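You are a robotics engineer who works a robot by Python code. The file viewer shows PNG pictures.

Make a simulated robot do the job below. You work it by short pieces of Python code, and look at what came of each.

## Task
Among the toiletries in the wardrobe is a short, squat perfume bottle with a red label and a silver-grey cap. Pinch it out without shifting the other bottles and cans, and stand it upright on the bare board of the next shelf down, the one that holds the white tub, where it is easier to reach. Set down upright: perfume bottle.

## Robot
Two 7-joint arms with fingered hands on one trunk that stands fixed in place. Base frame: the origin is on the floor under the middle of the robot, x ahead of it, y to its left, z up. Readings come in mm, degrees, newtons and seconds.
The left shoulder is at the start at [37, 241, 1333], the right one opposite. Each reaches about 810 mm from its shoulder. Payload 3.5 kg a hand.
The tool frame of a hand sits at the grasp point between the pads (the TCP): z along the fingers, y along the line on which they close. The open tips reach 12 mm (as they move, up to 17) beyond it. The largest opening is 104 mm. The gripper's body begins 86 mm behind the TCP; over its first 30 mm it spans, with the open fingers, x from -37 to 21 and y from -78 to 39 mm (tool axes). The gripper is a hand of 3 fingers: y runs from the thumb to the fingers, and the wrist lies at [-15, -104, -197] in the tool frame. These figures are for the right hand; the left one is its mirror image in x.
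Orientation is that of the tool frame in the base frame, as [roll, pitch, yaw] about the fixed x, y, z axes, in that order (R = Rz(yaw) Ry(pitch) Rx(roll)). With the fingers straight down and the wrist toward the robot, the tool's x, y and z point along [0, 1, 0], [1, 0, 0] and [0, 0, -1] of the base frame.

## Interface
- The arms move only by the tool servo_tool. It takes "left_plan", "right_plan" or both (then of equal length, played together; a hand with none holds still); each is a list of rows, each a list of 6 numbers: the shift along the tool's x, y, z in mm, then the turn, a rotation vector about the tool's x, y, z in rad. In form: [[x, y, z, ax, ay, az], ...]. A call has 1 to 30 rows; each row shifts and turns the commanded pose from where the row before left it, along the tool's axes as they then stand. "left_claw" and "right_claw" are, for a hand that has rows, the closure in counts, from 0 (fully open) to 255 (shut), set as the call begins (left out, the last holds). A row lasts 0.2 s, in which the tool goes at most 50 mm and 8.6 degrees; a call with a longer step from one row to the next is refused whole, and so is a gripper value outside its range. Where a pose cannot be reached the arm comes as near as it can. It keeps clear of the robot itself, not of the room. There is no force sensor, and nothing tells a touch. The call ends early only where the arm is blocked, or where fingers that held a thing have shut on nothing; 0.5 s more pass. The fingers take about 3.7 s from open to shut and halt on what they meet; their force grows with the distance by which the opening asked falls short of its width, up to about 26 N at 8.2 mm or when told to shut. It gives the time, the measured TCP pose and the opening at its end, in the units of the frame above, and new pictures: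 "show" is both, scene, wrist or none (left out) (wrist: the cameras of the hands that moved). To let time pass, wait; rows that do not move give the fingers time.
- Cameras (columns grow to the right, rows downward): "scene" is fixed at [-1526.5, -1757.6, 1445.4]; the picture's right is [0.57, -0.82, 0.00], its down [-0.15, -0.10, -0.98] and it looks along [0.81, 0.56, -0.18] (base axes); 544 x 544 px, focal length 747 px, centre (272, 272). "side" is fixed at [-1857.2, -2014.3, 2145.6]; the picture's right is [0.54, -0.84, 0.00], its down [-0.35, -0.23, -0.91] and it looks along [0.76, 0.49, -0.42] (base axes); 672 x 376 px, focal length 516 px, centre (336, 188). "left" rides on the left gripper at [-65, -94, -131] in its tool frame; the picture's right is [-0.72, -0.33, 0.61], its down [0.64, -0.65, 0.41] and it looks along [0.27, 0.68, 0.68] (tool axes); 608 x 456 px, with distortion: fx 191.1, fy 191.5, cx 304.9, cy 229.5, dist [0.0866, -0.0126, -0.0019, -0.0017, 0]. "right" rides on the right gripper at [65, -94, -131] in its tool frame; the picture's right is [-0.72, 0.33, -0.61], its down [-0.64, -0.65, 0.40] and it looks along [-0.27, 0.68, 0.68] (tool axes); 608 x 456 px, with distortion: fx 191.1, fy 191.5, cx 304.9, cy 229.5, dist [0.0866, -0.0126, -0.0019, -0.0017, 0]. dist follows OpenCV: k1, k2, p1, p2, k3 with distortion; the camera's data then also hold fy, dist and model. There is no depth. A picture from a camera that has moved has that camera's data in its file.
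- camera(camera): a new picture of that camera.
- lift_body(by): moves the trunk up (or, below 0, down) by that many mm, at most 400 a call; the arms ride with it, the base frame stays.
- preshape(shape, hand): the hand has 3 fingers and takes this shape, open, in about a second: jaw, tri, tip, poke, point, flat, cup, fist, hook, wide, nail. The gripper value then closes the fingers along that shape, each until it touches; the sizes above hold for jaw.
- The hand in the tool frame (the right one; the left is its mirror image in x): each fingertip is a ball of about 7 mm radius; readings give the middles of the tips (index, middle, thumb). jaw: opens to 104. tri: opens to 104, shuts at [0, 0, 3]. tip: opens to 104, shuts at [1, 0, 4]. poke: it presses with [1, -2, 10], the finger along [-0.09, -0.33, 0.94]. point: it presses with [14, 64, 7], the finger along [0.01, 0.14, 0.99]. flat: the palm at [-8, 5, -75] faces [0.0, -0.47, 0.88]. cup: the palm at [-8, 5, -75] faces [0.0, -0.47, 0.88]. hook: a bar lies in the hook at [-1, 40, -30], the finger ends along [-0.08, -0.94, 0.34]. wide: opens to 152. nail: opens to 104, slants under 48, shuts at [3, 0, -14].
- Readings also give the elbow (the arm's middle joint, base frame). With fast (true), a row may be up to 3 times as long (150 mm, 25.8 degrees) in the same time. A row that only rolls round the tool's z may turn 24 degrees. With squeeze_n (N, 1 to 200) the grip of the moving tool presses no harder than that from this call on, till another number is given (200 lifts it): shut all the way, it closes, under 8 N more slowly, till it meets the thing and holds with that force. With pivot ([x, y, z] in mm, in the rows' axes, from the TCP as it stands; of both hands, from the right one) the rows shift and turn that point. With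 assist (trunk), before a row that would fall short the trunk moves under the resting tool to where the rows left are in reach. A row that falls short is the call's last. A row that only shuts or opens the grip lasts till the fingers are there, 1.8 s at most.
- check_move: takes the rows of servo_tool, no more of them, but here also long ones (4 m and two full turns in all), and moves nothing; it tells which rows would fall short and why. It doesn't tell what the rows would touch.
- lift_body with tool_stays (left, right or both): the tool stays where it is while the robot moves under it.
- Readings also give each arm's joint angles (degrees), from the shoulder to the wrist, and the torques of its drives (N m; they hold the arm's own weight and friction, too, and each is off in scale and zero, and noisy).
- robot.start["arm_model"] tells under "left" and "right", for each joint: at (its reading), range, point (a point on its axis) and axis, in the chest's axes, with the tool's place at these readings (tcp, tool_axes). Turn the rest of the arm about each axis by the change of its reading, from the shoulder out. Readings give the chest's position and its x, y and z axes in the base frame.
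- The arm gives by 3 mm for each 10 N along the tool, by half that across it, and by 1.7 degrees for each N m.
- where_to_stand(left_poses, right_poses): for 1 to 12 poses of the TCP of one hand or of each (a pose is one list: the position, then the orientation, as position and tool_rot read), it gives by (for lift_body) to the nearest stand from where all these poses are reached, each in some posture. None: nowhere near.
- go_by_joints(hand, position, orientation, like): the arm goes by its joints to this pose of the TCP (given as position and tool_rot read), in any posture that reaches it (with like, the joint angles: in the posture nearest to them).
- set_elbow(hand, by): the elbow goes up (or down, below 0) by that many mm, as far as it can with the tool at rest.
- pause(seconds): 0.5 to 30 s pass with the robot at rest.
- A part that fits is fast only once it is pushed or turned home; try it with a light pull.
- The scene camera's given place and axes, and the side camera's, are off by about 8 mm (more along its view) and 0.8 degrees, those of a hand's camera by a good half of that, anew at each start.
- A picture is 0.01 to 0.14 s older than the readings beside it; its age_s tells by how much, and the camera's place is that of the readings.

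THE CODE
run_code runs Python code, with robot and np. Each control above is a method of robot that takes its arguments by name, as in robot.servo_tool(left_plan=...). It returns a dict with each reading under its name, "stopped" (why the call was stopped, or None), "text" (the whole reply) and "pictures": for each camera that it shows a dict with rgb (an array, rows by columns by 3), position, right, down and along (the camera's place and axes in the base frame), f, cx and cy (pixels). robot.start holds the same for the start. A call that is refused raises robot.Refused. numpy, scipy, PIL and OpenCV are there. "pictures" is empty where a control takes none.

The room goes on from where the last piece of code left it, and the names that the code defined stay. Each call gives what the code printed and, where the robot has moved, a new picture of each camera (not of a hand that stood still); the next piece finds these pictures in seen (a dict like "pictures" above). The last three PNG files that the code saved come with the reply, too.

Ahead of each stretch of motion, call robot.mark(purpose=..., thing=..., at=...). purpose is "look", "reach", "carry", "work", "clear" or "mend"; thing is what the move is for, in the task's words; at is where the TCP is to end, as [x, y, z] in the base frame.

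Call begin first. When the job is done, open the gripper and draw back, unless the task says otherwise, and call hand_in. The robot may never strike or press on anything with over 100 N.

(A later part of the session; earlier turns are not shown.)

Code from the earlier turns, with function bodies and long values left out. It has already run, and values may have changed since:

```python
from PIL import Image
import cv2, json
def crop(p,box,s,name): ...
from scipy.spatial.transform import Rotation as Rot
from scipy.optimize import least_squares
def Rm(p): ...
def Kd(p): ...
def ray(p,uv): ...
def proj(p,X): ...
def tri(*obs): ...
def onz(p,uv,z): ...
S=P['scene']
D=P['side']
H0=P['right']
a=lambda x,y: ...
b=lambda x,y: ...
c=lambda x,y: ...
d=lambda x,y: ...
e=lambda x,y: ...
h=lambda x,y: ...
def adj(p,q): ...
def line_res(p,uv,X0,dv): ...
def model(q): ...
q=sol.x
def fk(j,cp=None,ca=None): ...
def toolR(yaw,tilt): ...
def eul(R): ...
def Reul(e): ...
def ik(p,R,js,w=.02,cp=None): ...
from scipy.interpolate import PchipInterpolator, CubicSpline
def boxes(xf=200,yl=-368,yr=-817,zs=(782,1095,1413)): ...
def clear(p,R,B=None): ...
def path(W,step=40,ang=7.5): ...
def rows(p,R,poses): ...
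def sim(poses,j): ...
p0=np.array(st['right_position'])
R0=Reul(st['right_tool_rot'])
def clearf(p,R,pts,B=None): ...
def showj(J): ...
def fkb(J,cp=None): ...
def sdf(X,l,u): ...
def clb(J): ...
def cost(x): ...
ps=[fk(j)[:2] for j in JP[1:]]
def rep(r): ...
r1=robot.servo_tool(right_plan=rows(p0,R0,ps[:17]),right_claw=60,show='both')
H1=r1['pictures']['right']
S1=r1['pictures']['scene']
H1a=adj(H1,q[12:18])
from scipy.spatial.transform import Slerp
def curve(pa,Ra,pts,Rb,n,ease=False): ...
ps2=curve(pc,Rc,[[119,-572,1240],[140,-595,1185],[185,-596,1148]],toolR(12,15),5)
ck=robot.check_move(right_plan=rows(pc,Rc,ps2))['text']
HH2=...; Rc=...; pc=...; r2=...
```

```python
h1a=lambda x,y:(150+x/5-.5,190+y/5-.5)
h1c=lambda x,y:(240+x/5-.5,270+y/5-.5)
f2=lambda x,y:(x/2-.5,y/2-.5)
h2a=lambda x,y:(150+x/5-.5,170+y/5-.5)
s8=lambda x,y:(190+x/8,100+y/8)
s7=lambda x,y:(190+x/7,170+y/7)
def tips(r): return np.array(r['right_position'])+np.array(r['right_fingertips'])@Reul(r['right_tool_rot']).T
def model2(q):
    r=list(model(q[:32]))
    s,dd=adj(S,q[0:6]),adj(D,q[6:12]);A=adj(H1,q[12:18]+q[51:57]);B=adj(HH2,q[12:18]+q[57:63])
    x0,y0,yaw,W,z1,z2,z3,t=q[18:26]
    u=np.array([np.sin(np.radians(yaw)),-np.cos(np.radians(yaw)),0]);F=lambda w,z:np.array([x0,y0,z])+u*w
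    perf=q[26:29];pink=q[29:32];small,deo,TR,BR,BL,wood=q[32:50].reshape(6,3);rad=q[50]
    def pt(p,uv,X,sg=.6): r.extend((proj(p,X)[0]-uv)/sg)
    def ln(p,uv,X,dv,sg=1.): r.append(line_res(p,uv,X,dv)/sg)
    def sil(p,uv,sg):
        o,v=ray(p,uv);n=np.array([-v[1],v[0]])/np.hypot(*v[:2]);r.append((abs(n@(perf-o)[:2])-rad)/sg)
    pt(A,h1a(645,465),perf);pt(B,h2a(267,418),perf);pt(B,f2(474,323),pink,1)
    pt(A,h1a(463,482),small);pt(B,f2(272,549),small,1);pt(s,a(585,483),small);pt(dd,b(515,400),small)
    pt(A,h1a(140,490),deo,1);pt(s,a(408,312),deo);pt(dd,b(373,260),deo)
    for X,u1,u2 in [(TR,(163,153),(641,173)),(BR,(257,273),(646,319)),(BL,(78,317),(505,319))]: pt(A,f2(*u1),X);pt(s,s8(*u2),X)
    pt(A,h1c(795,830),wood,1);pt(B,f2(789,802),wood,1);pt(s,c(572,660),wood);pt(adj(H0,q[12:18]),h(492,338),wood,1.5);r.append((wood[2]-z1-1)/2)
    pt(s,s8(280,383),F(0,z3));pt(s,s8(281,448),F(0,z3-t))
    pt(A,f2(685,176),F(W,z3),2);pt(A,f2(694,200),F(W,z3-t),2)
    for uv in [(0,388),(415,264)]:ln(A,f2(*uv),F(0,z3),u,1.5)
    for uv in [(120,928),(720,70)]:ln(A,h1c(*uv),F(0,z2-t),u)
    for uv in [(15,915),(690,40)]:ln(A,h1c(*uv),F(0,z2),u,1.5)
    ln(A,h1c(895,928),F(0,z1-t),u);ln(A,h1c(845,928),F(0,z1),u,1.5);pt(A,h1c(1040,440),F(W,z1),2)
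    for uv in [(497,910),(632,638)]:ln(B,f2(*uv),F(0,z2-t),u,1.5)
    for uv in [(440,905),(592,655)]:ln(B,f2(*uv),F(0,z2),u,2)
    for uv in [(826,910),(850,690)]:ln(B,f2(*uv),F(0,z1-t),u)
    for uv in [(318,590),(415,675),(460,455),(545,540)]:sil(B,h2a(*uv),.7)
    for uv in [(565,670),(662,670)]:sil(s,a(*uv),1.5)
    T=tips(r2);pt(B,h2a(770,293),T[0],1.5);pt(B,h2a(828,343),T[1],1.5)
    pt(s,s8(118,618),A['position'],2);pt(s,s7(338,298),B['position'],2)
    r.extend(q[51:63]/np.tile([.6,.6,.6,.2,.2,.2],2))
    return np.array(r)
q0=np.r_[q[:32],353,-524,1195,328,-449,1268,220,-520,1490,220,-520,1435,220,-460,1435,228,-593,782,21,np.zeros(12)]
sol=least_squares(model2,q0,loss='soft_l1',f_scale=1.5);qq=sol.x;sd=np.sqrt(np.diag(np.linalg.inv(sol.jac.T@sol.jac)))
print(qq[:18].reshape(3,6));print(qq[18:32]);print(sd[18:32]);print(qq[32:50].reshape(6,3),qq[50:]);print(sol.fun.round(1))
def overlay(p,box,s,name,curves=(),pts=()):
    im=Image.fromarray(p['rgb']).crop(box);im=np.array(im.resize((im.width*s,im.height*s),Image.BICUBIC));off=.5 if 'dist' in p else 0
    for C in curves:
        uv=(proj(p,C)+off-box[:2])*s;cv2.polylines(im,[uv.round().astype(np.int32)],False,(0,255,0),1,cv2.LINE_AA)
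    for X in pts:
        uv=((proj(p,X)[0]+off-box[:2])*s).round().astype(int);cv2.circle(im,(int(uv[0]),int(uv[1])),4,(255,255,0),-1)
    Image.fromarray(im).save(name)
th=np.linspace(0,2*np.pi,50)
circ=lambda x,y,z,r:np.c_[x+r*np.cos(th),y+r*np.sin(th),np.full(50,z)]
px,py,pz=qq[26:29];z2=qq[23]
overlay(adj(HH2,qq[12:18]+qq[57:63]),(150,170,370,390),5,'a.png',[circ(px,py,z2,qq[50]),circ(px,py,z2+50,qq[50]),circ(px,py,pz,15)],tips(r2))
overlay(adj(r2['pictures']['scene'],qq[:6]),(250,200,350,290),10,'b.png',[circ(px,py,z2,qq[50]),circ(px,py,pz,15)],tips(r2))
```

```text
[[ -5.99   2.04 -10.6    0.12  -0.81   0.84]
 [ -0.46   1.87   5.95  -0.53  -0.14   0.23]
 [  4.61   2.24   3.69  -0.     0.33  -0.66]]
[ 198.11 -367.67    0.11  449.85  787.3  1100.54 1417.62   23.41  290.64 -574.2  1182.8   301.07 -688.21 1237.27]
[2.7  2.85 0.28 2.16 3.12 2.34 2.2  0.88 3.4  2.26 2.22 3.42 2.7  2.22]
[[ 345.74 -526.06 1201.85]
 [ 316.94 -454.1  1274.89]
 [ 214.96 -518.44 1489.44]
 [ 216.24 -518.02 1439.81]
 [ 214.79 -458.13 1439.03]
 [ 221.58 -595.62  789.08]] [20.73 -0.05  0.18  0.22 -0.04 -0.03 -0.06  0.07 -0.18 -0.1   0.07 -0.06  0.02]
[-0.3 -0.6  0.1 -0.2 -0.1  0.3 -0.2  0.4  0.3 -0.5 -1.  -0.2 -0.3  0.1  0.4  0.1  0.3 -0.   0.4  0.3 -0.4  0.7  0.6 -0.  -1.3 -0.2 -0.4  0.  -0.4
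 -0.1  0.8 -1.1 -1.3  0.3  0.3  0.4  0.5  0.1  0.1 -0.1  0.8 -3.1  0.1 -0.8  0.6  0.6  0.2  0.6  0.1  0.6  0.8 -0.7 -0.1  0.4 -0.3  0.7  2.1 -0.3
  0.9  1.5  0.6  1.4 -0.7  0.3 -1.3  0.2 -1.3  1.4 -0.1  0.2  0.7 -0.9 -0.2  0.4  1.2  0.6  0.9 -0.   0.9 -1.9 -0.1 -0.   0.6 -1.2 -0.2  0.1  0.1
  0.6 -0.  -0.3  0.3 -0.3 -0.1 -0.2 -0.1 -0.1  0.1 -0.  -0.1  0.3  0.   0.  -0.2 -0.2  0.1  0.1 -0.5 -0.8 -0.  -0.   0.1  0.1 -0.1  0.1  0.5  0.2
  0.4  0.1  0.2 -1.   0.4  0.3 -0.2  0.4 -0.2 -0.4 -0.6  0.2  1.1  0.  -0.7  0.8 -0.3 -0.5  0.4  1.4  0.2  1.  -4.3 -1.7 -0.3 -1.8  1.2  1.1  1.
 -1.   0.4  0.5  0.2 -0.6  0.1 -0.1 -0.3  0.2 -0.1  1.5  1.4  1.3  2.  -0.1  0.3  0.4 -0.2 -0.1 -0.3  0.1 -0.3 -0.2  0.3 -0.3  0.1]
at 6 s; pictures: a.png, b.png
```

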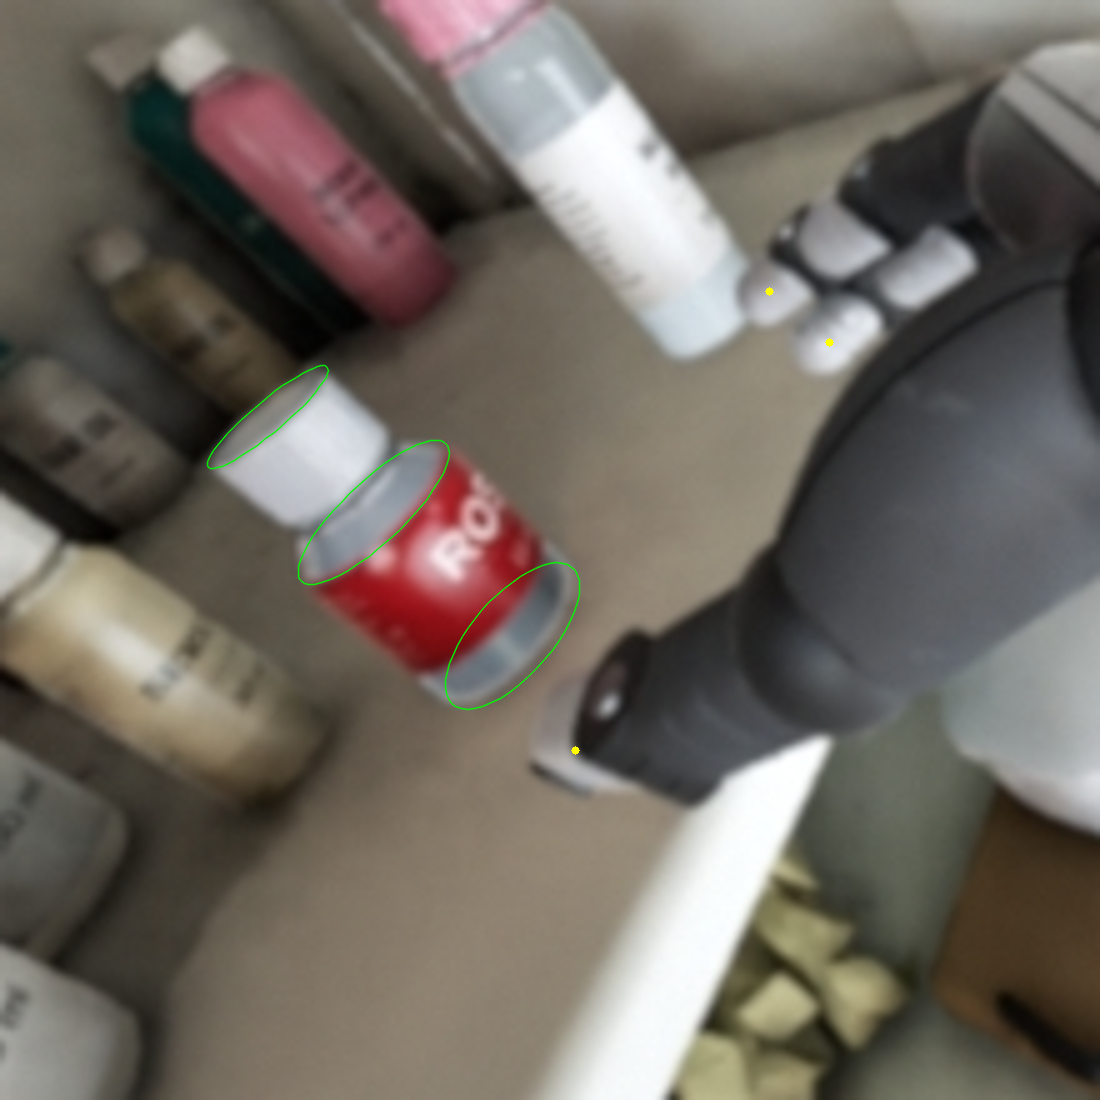

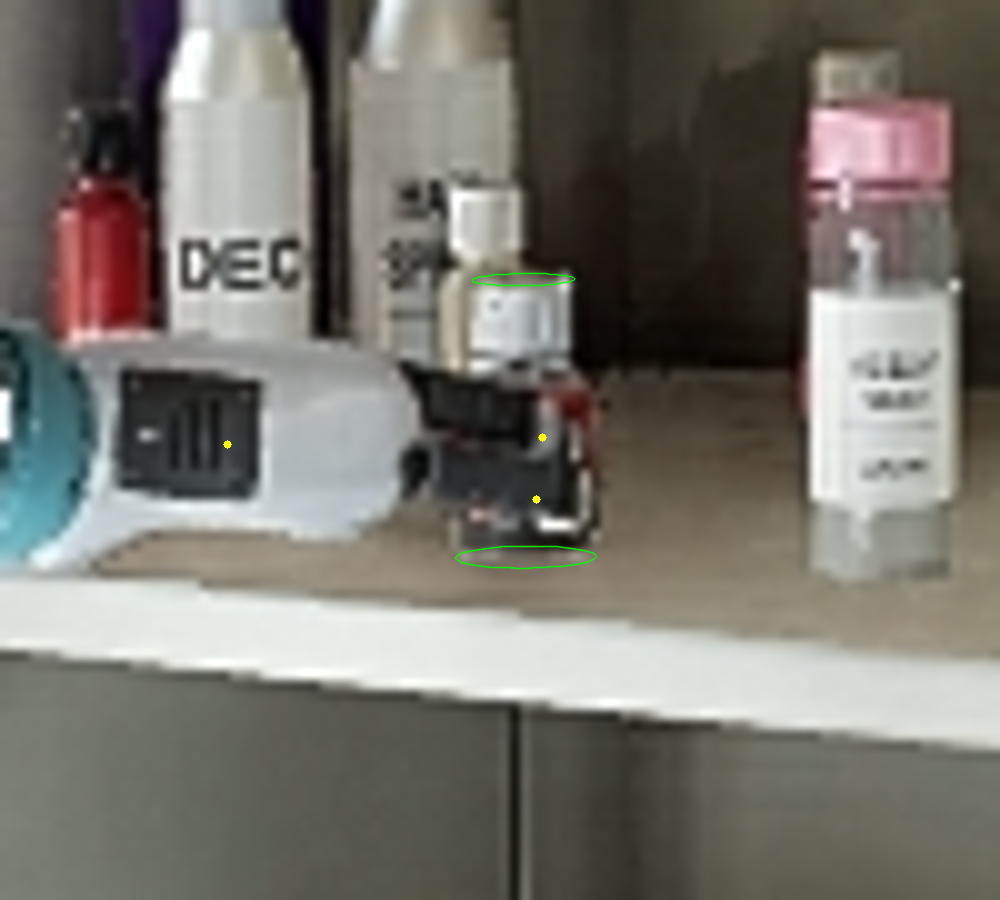

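```python
def cur(r): return np.array(r['right_position']),Reul(r['right_tool_rot'])
pm,Rmm=cur(r2)
G=np.array([290,-574.3,1135.])
ps3=curve(pm,Rmm,[[240,-585,1139],G],toolR(12,15),6,ease=True)
ck=robot.check_move(right_plan=rows(pm,Rmm,ps3))['text'];print(ck)
if 'every row' in ck:
    robot.mark(purpose='reach',thing='perfume bottle',at=G.tolist())
    r3=robot.servo_tool(right_plan=rows(pm,Rmm,ps3),right_claw=85,show='both');rep(r3)
    H3=robot.camera(camera='right')['pictures']['right']
    C=[circ(px,py,z2+1.5,qq[50]),circ(px,py,z2+50,qq[50]),circ(px,py,pz,14)]
    overlay(adj(H3,qq[12:18]),(200,160,400,360),5,'a.png',C,tips(r3))
    overlay(adj(r3['pictures']['scene'],qq[:6]),(250,200,350,290),10,'b.png',[],tips(r3))
    overlay(adj(robot.camera(camera='side')['pictures']['side'],qq[6:12]),(285,115,365,180),12,'c.png',[],tips(r3))
```

```text
every row is in reach
right fingertips at the last pose, as now bent (base frame): [[304.0, -621.0, 1141.0], [300.0, -622.0, 1125.0], [282.0, -530.0, 1136.0]]
stopped None
time_s 7.4
right_position [287.9, -577.1, 1138.2]
right_tool_rot [179.3, -75.2, 12.8]
right_grip_width 71.6
right_fingertips [[6.6, 41.8, 4.2], [-11.0, 42.1, 4.2], [0.8, -42.0, 2.6]]
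right_joint angles [7.1, 0.8, 84.5, 124.8, 57.9, -75.1, 33.2]
right_joint torques [1.77, 7.11, -0.71, 3.66, 0.93, 0.5, 0.0]
right_elbow [63.1, -273.0, 1033.2]
chest position [17.9, 0.4, 1333.7]
at 7 s; pictures: scene, right, side, a.png, b.png, c.png
```

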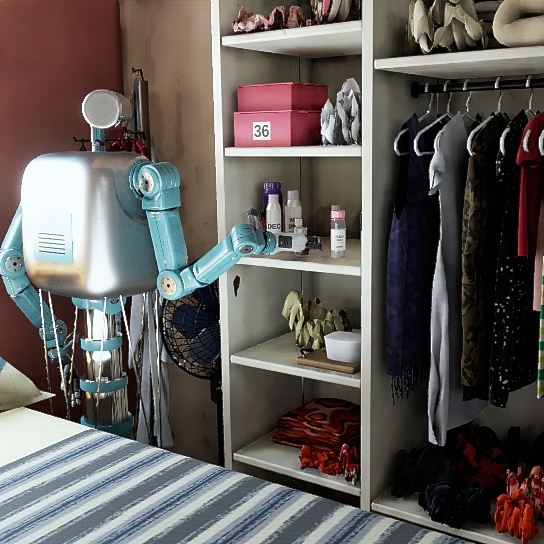

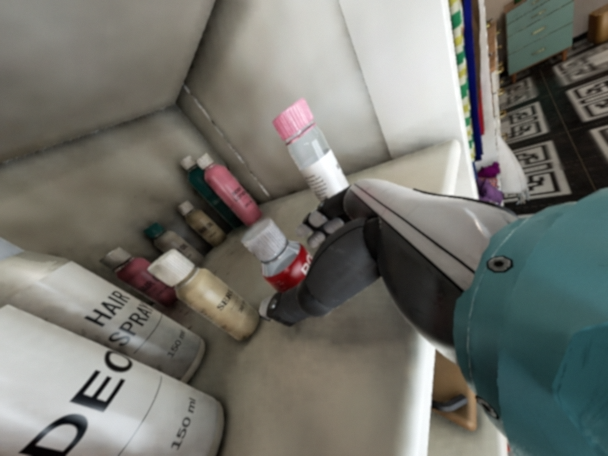

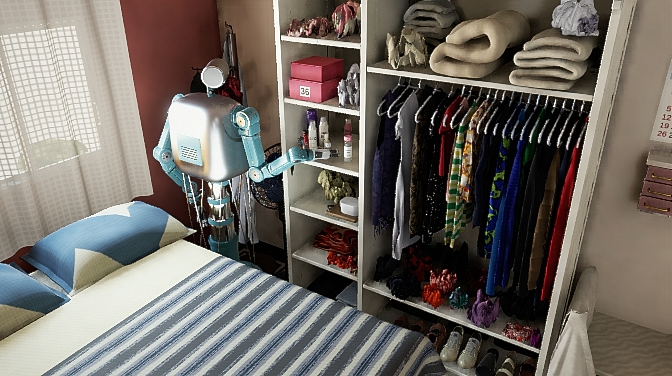

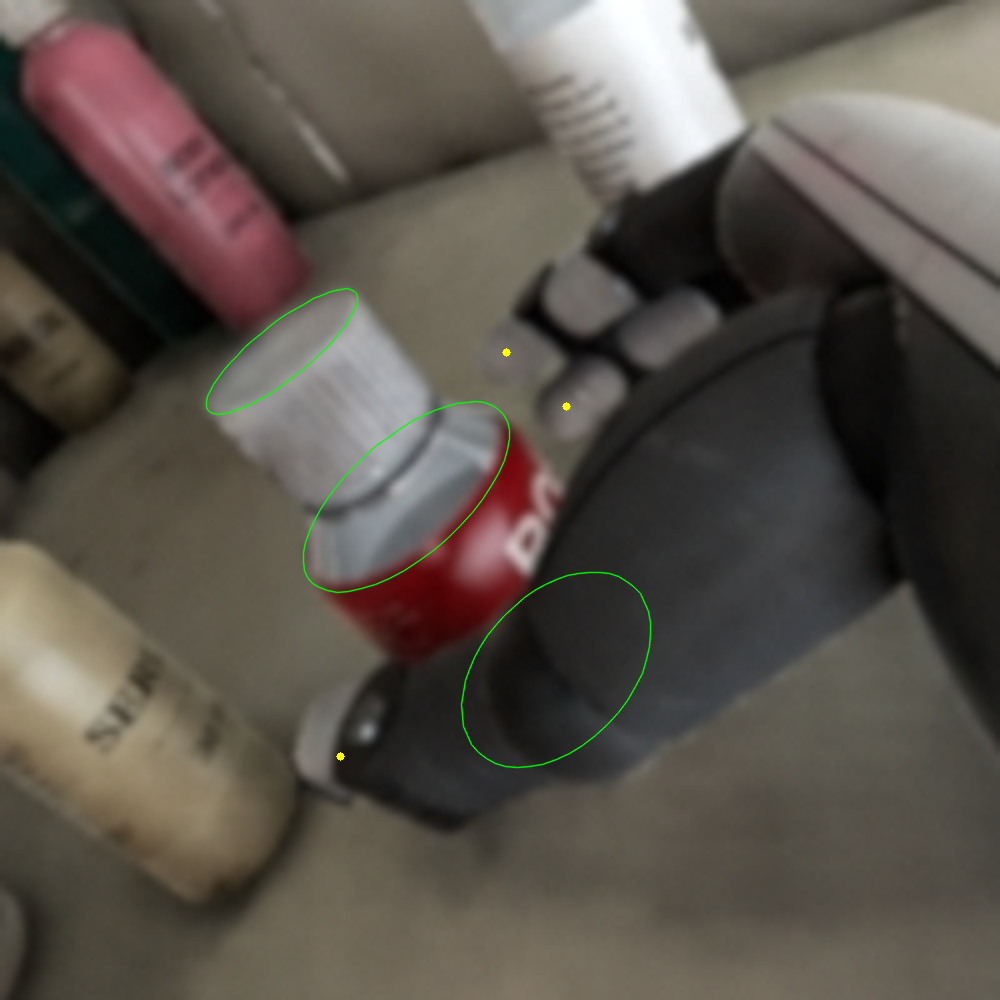

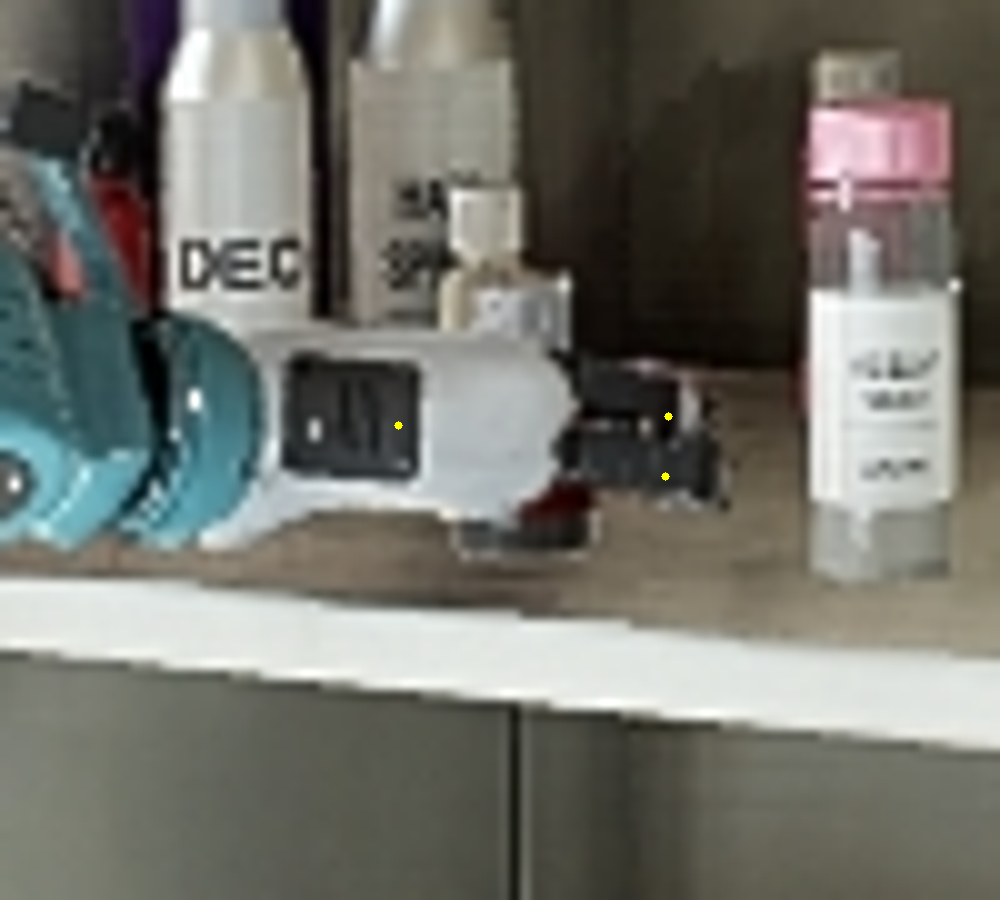

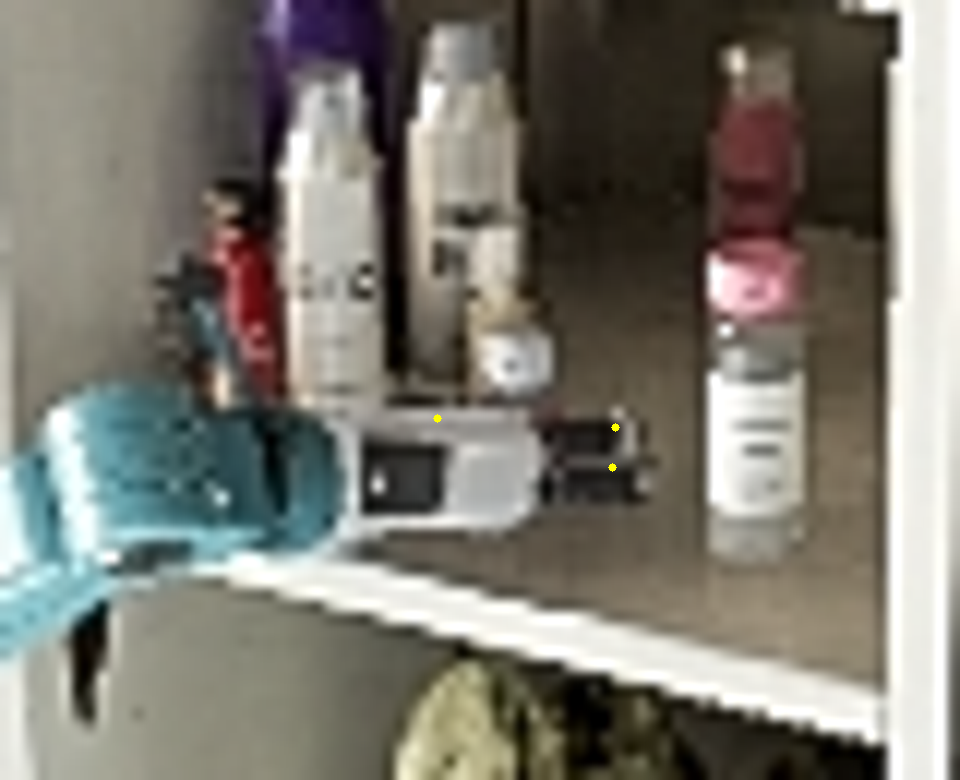

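```python
pm,Rmm=cur(r3)
robot.mark(purpose='reach',thing='perfume bottle',at=G.tolist())
pl=rows(pm,Rmm,[(G,Rmm)])+[[0.]*6]*7
r4=robot.servo_tool(right_plan=pl,right_claw=255,squeeze_n=14,show='both');rep(r4)
H4=robot.camera(camera='right')['pictures']['right']
overlay(adj(H4,qq[12:18]),(200,160,400,360),5,'a.png',C,tips(r4))
overlay(adj(r4['pictures']['scene'],qq[:6]),(250,200,350,290),10,'b.png',[],tips(r4))
print(r4['text'])
```

```text
stopped None
time_s 9.5
right_position [290.4, -575.0, 1133.9]
right_tool_rot [179.3, -75.2, 12.8]
right_grip_width 32.8
right_fingertips [[5.5, 18.6, 5.1], [-10.3, 21.5, 4.5], [-0.6, -29.4, 2.7]]
right_joint angles [7.3, 0.0, 84.0, 124.8, 57.5, -74.6, 32.7]
right_joint torques [1.94, 6.91, -0.36, 3.6, 0.92, 0.46, 0.02]
right_elbow [65.1, -267.3, 1034.0]
chest position [18.0, 0.4, 1333.7]
time_s: 9.5
left_position: [-5.8, 161.8, 620.1]
left_tool_rot: [-133.6, 12.7, 126.3]
left_grip_width: 103.5
left_shape: jaw
left_fingertips: [[-5.6, 58.6, 3.4], [11.7, 58.2, 4.3], [0.0, -59.2, 2.3]]
left_joint angles: [-32.0, 9.6, -12.2, 69.1, 30.2, -32.7, 25.1]
left_joint torques: [-3.14, 0.84, -0.03, 3.25, 0.1, -0.01, -0.06]
left_elbow: [-109.2, 285.7, 1073.0]
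right_position: [290.4, -575.0, 1133.9]
right_tool_rot: [179.3, -75.2, 12.8]
right_grip_width: 32.8
right_shape: jaw
right_fingertips: [[5.5, 18.6, 5.1], [-10.3, 21.5, 4.5], [-0.6, -29.4, 2.7]]
right_joint angles: [7.3, 0.0, 84.0, 124.8, 57.5, -74.6, 32.7]
right_joint torques: [1.94, 6.91, -0.36, 3.6, 0.92, 0.46, 0.02]
right_elbow: [65.1, -267.3, 1034.0]
right joints allow a turn about the tool's z of: [130.0, -200.0]
trunk travel left (down, up): [-428.0, 326.0]
chest position: [18.0, 0.4, 1333.7]
chest axes: [[0.9988, 0.0, -0.048], [0.0, 1.0, 0.0], [0.048, 0.0, 0.9988]]
at 9 s; pictures: scene, right, side, a.png, b.png
```

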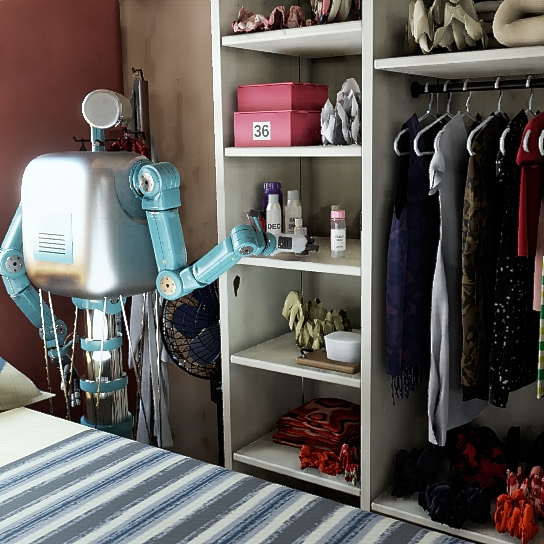

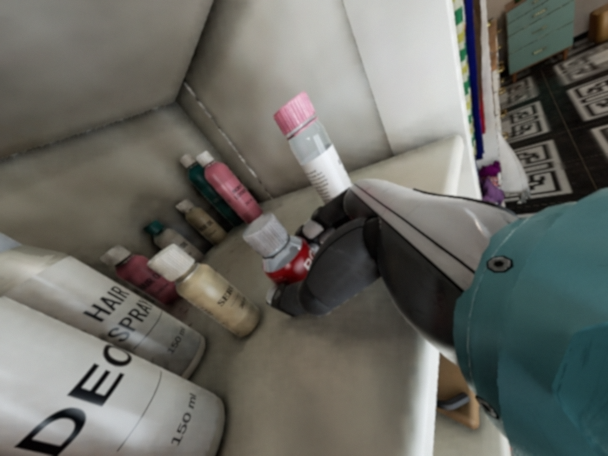

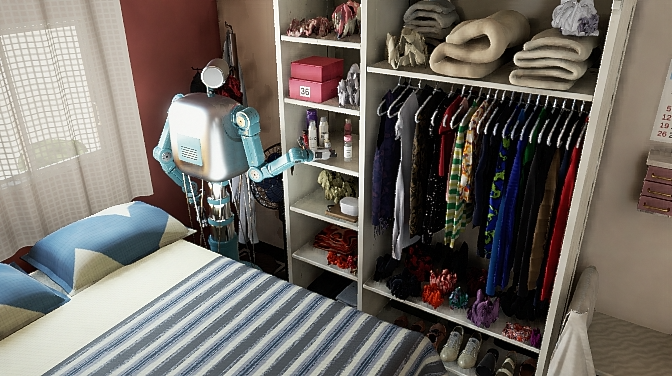

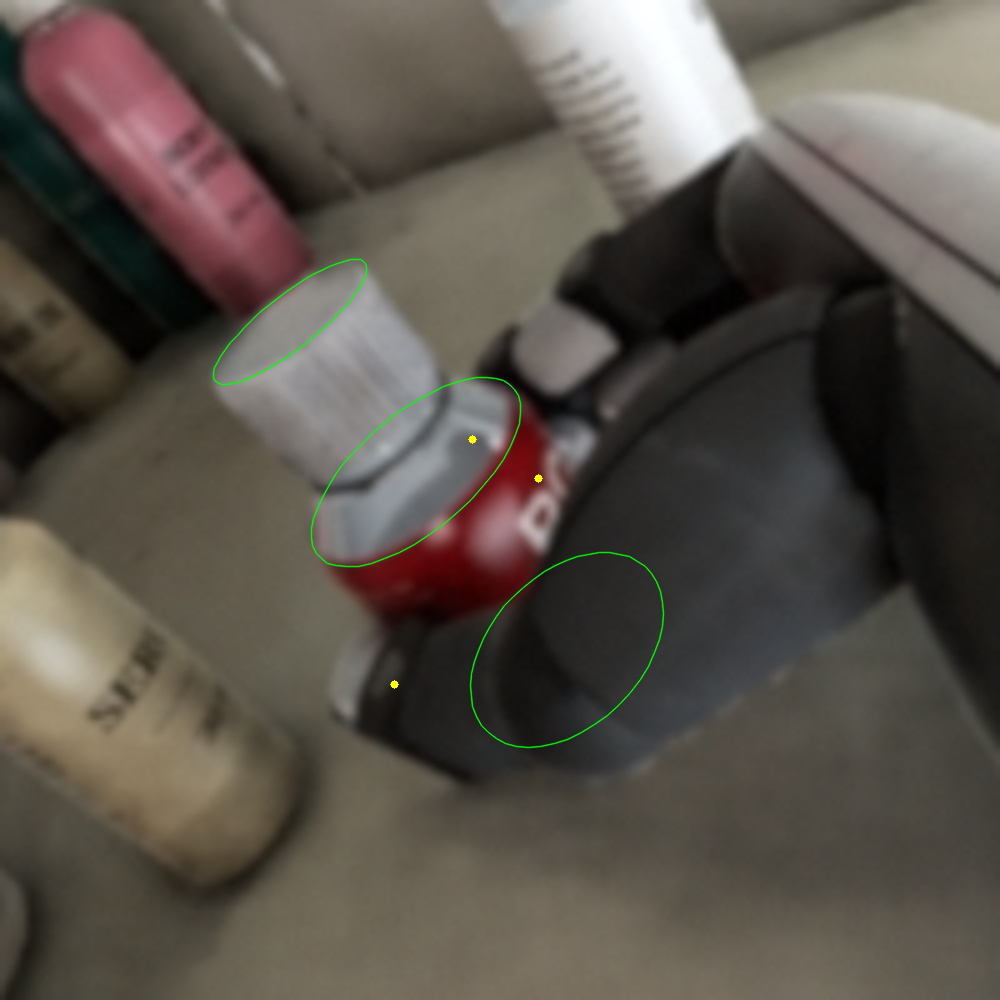

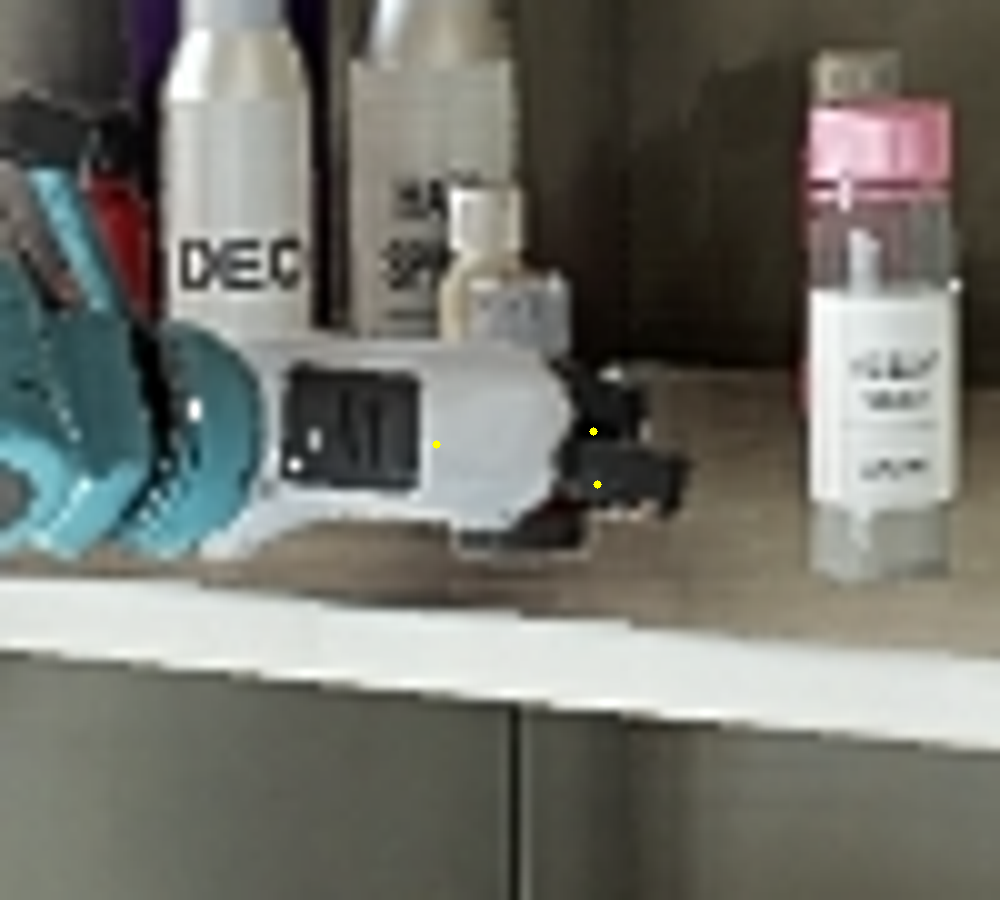

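```python
pm,Rmm=cur(r4);pG,RG=pm.copy(),Rmm.copy()
ps4=[(pm+np.array(dv),Rmm) for dv in [(0,0,4),(-1,0,10),(-6,-1,16),(-16,-3,20),(-30,-5,22)]]
robot.mark(purpose='carry',thing='perfume bottle',at=ps4[-1][0].tolist())
r5=robot.servo_tool(right_plan=rows(pm,Rmm,ps4),show='both');rep(r5)
def held(r):
    p,R=cur(r);return [p+(X-pG)@RG@R.T for X in C]
H5=robot.camera(camera='right')['pictures']['right']
overlay(adj(H5,qq[12:18]),(200,160,400,360),5,'a.png',held(r5),tips(r5))
overlay(adj(r5['pictures']['scene'],qq[:6]),(250,200,350,290),10,'b.png',held(r5),[])
```

```text
stopped None
time_s 10.9
right_position [261.2, -579.5, 1157.1]
right_tool_rot [179.3, -75.2, 12.8]
right_grip_width 31.4
right_fingertips [[6.0, 18.9, 4.1], [-10.5, 21.2, 4.2], [0.1, -28.0, 3.1]]
right_joint angles [4.4, 3.5, 88.2, 127.0, 61.5, -78.6, 36.7]
right_joint torques [1.14, 8.14, -0.11, 3.34, 1.07, 0.59, -0.01]
right_elbow [48.5, -286.2, 1035.0]
chest position [17.9, 0.3, 1333.7]
at 11 s; pictures: scene, right, side, a.png, b.png
```

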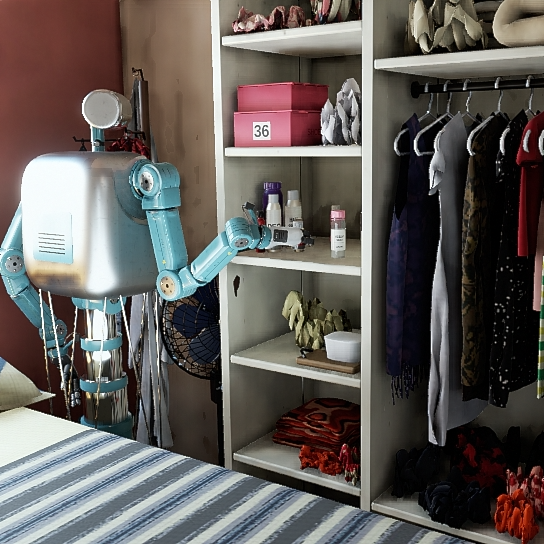

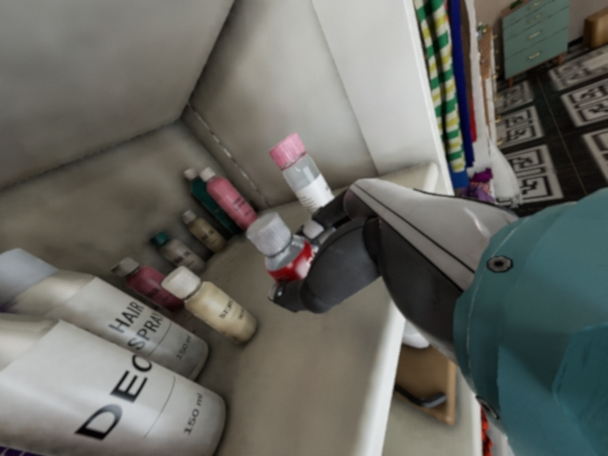

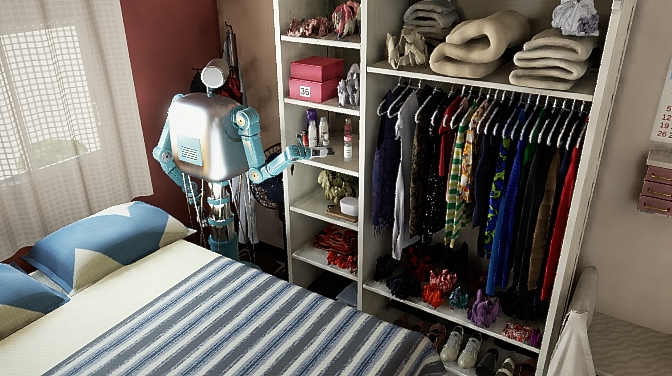

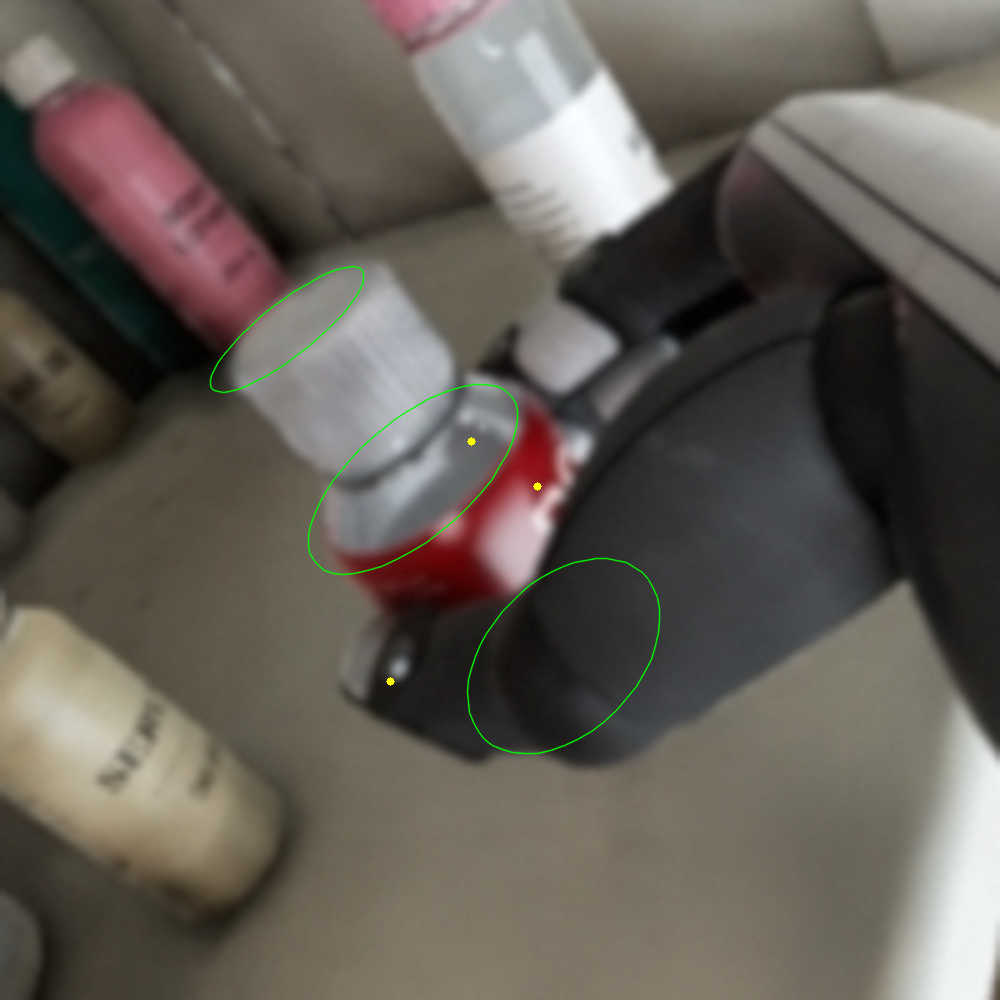

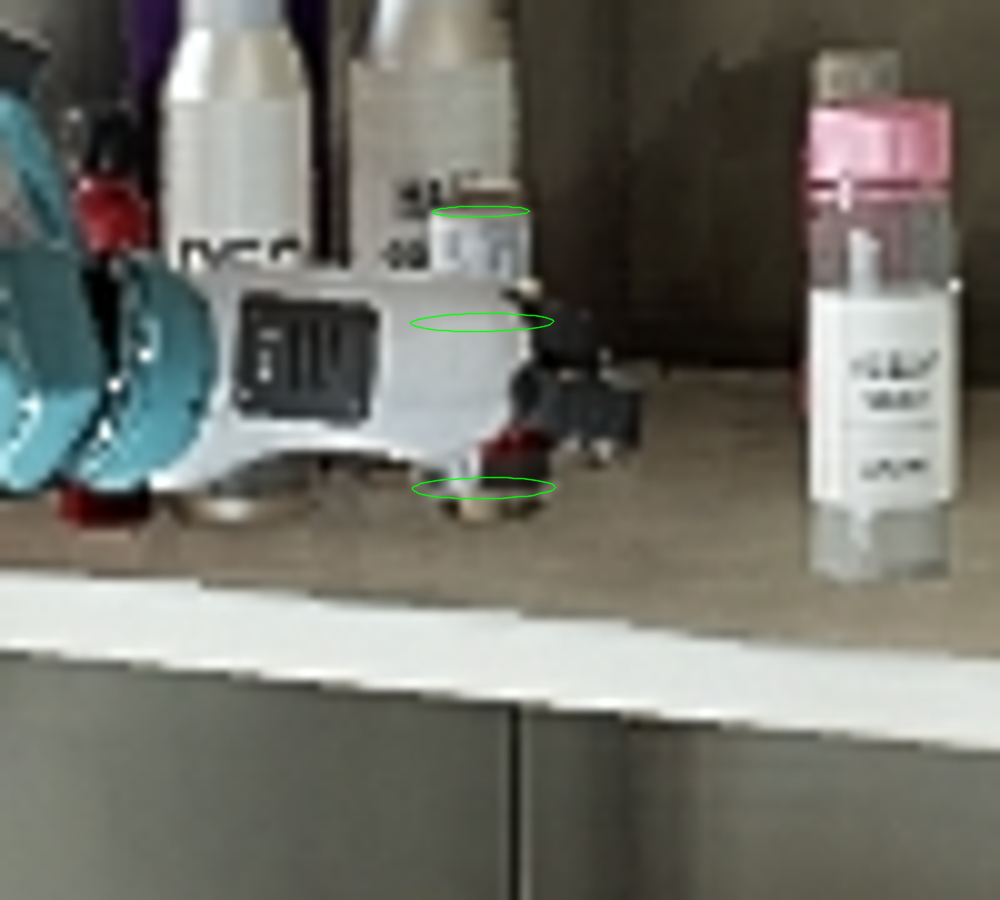

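```python
pm,Rmm=cur(r5)
def curve2(pa,Ra,pts,Rb,n):
    W=np.vstack([pa,pts]).astype(float);s=np.r_[0,np.cumsum(np.linalg.norm(np.diff(W,axis=0),axis=1))]
    f=PchipInterpolator(s/s[-1],W);sl=Slerp([0,1],Rot.from_matrix([Ra,Rb]))
    v=np.minimum(1,np.minimum(np.arange(1,n+1),np.arange(n,0,-1))/3);t=np.minimum(1,np.cumsum(v)/v.sum())
    return [(f(x),sl(x).as_matrix()) for x in t]
ps5=curve2(pm,Rmm,[[200,-588,1160],[155,-588,1148],[137,-578,1100],[137,-550,1000],[152,-522,895],[185,-512,860],[220,-505,850]],RG,18)
print([(p.round(0).tolist(),clear(p,R,boxes(198,-368,-817,(787,1101,1418)))[0]) for p,R in ps5])
ck=robot.check_move(right_plan=rows(pm,Rmm,ps5+[(np.array([270,-495,818.]),RG)]))['text'];print(ck)
if 'every row' in ck:
    robot.mark(purpose='carry',thing='perfume bottle',at=[220,-505,850])
    r6=robot.servo_tool(right_plan=rows(pm,Rmm,ps5),show='both');rep(r6)
    H6=robot.camera(camera='right')['pictures']['right']
    overlay(adj(H6,qq[12:18]),(200,160,400,360),5,'a.png',held(r6),tips(r6))
    z1=qq[22];edge=lambda z:np.c_[np.linspace(198.1,199,40),np.linspace(-367.7,-817.5,40),np.full(40,z)]
    overlay(adj(H6,qq[12:18]),(0,0,608,456),2,'c.png',[edge(z1)[8:],circ(270,-495,z1,21)],[])
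    overlay(adj(r6['pictures']['scene'],qq[:6]),(215,285,335,385),9,'b.png',held(r6),[])
```

```text
[([252.0, -582.0, 1158.0], 36), ([233.0, -585.0, 1160.0], 37), ([204.0, -588.0, 1160.0], 38), ([174.0, -588.0, 1156.0], 35), ([152.0, -588.0, 1145.0], 36), ([140.0, -582.0, 1117.0], 35), ([137.0, -575.0, 1089.0], 34), ([137.0, -568.0, 1061.0], 35), ([137.0, -560.0, 1033.0], 48), ([137.0, -551.0, 1005.0], 69), ([138.0, -544.0, 977.0], 93), ([141.0, -536.0, 948.0], 116), ([146.0, -529.0, 920.0], 107), ([152.0, -522.0, 895.0], 92), ([168.0, -516.0, 872.0], 65), ([192.0, -510.0, 857.0], 48), ([210.0, -507.0, 851.0], 43), ([220.0, -505.0, 850.0], 42)]
every row is in reach
right fingertips at the last pose, as now bent (base frame): [[277.0, -511.0, 821.0], [273.0, -513.0, 805.0], [265.0, -465.0, 816.0]]
stopped None
time_s 14.9
right_position [218.8, -503.0, 850.4]
right_tool_rot [179.7, -74.8, 12.2]
right_grip_width 30.0
right_fingertips [[5.7, 17.3, 4.0], [-10.5, 21.2, 4.2], [0.1, -28.0, 3.1]]
right_joint angles [26.0, -1.8, 133.7, 77.3, 56.4, -93.2, -40.2]
right_joint torques [2.77, 4.21, -2.72, 2.84, 1.14, -0.36, 0.04]
right_elbow [137.8, -250.6, 1047.2]
chest position [18.0, 0.4, 1333.7]
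at 15 s; pictures: scene, right, side, a.png, c.png, b.png
```

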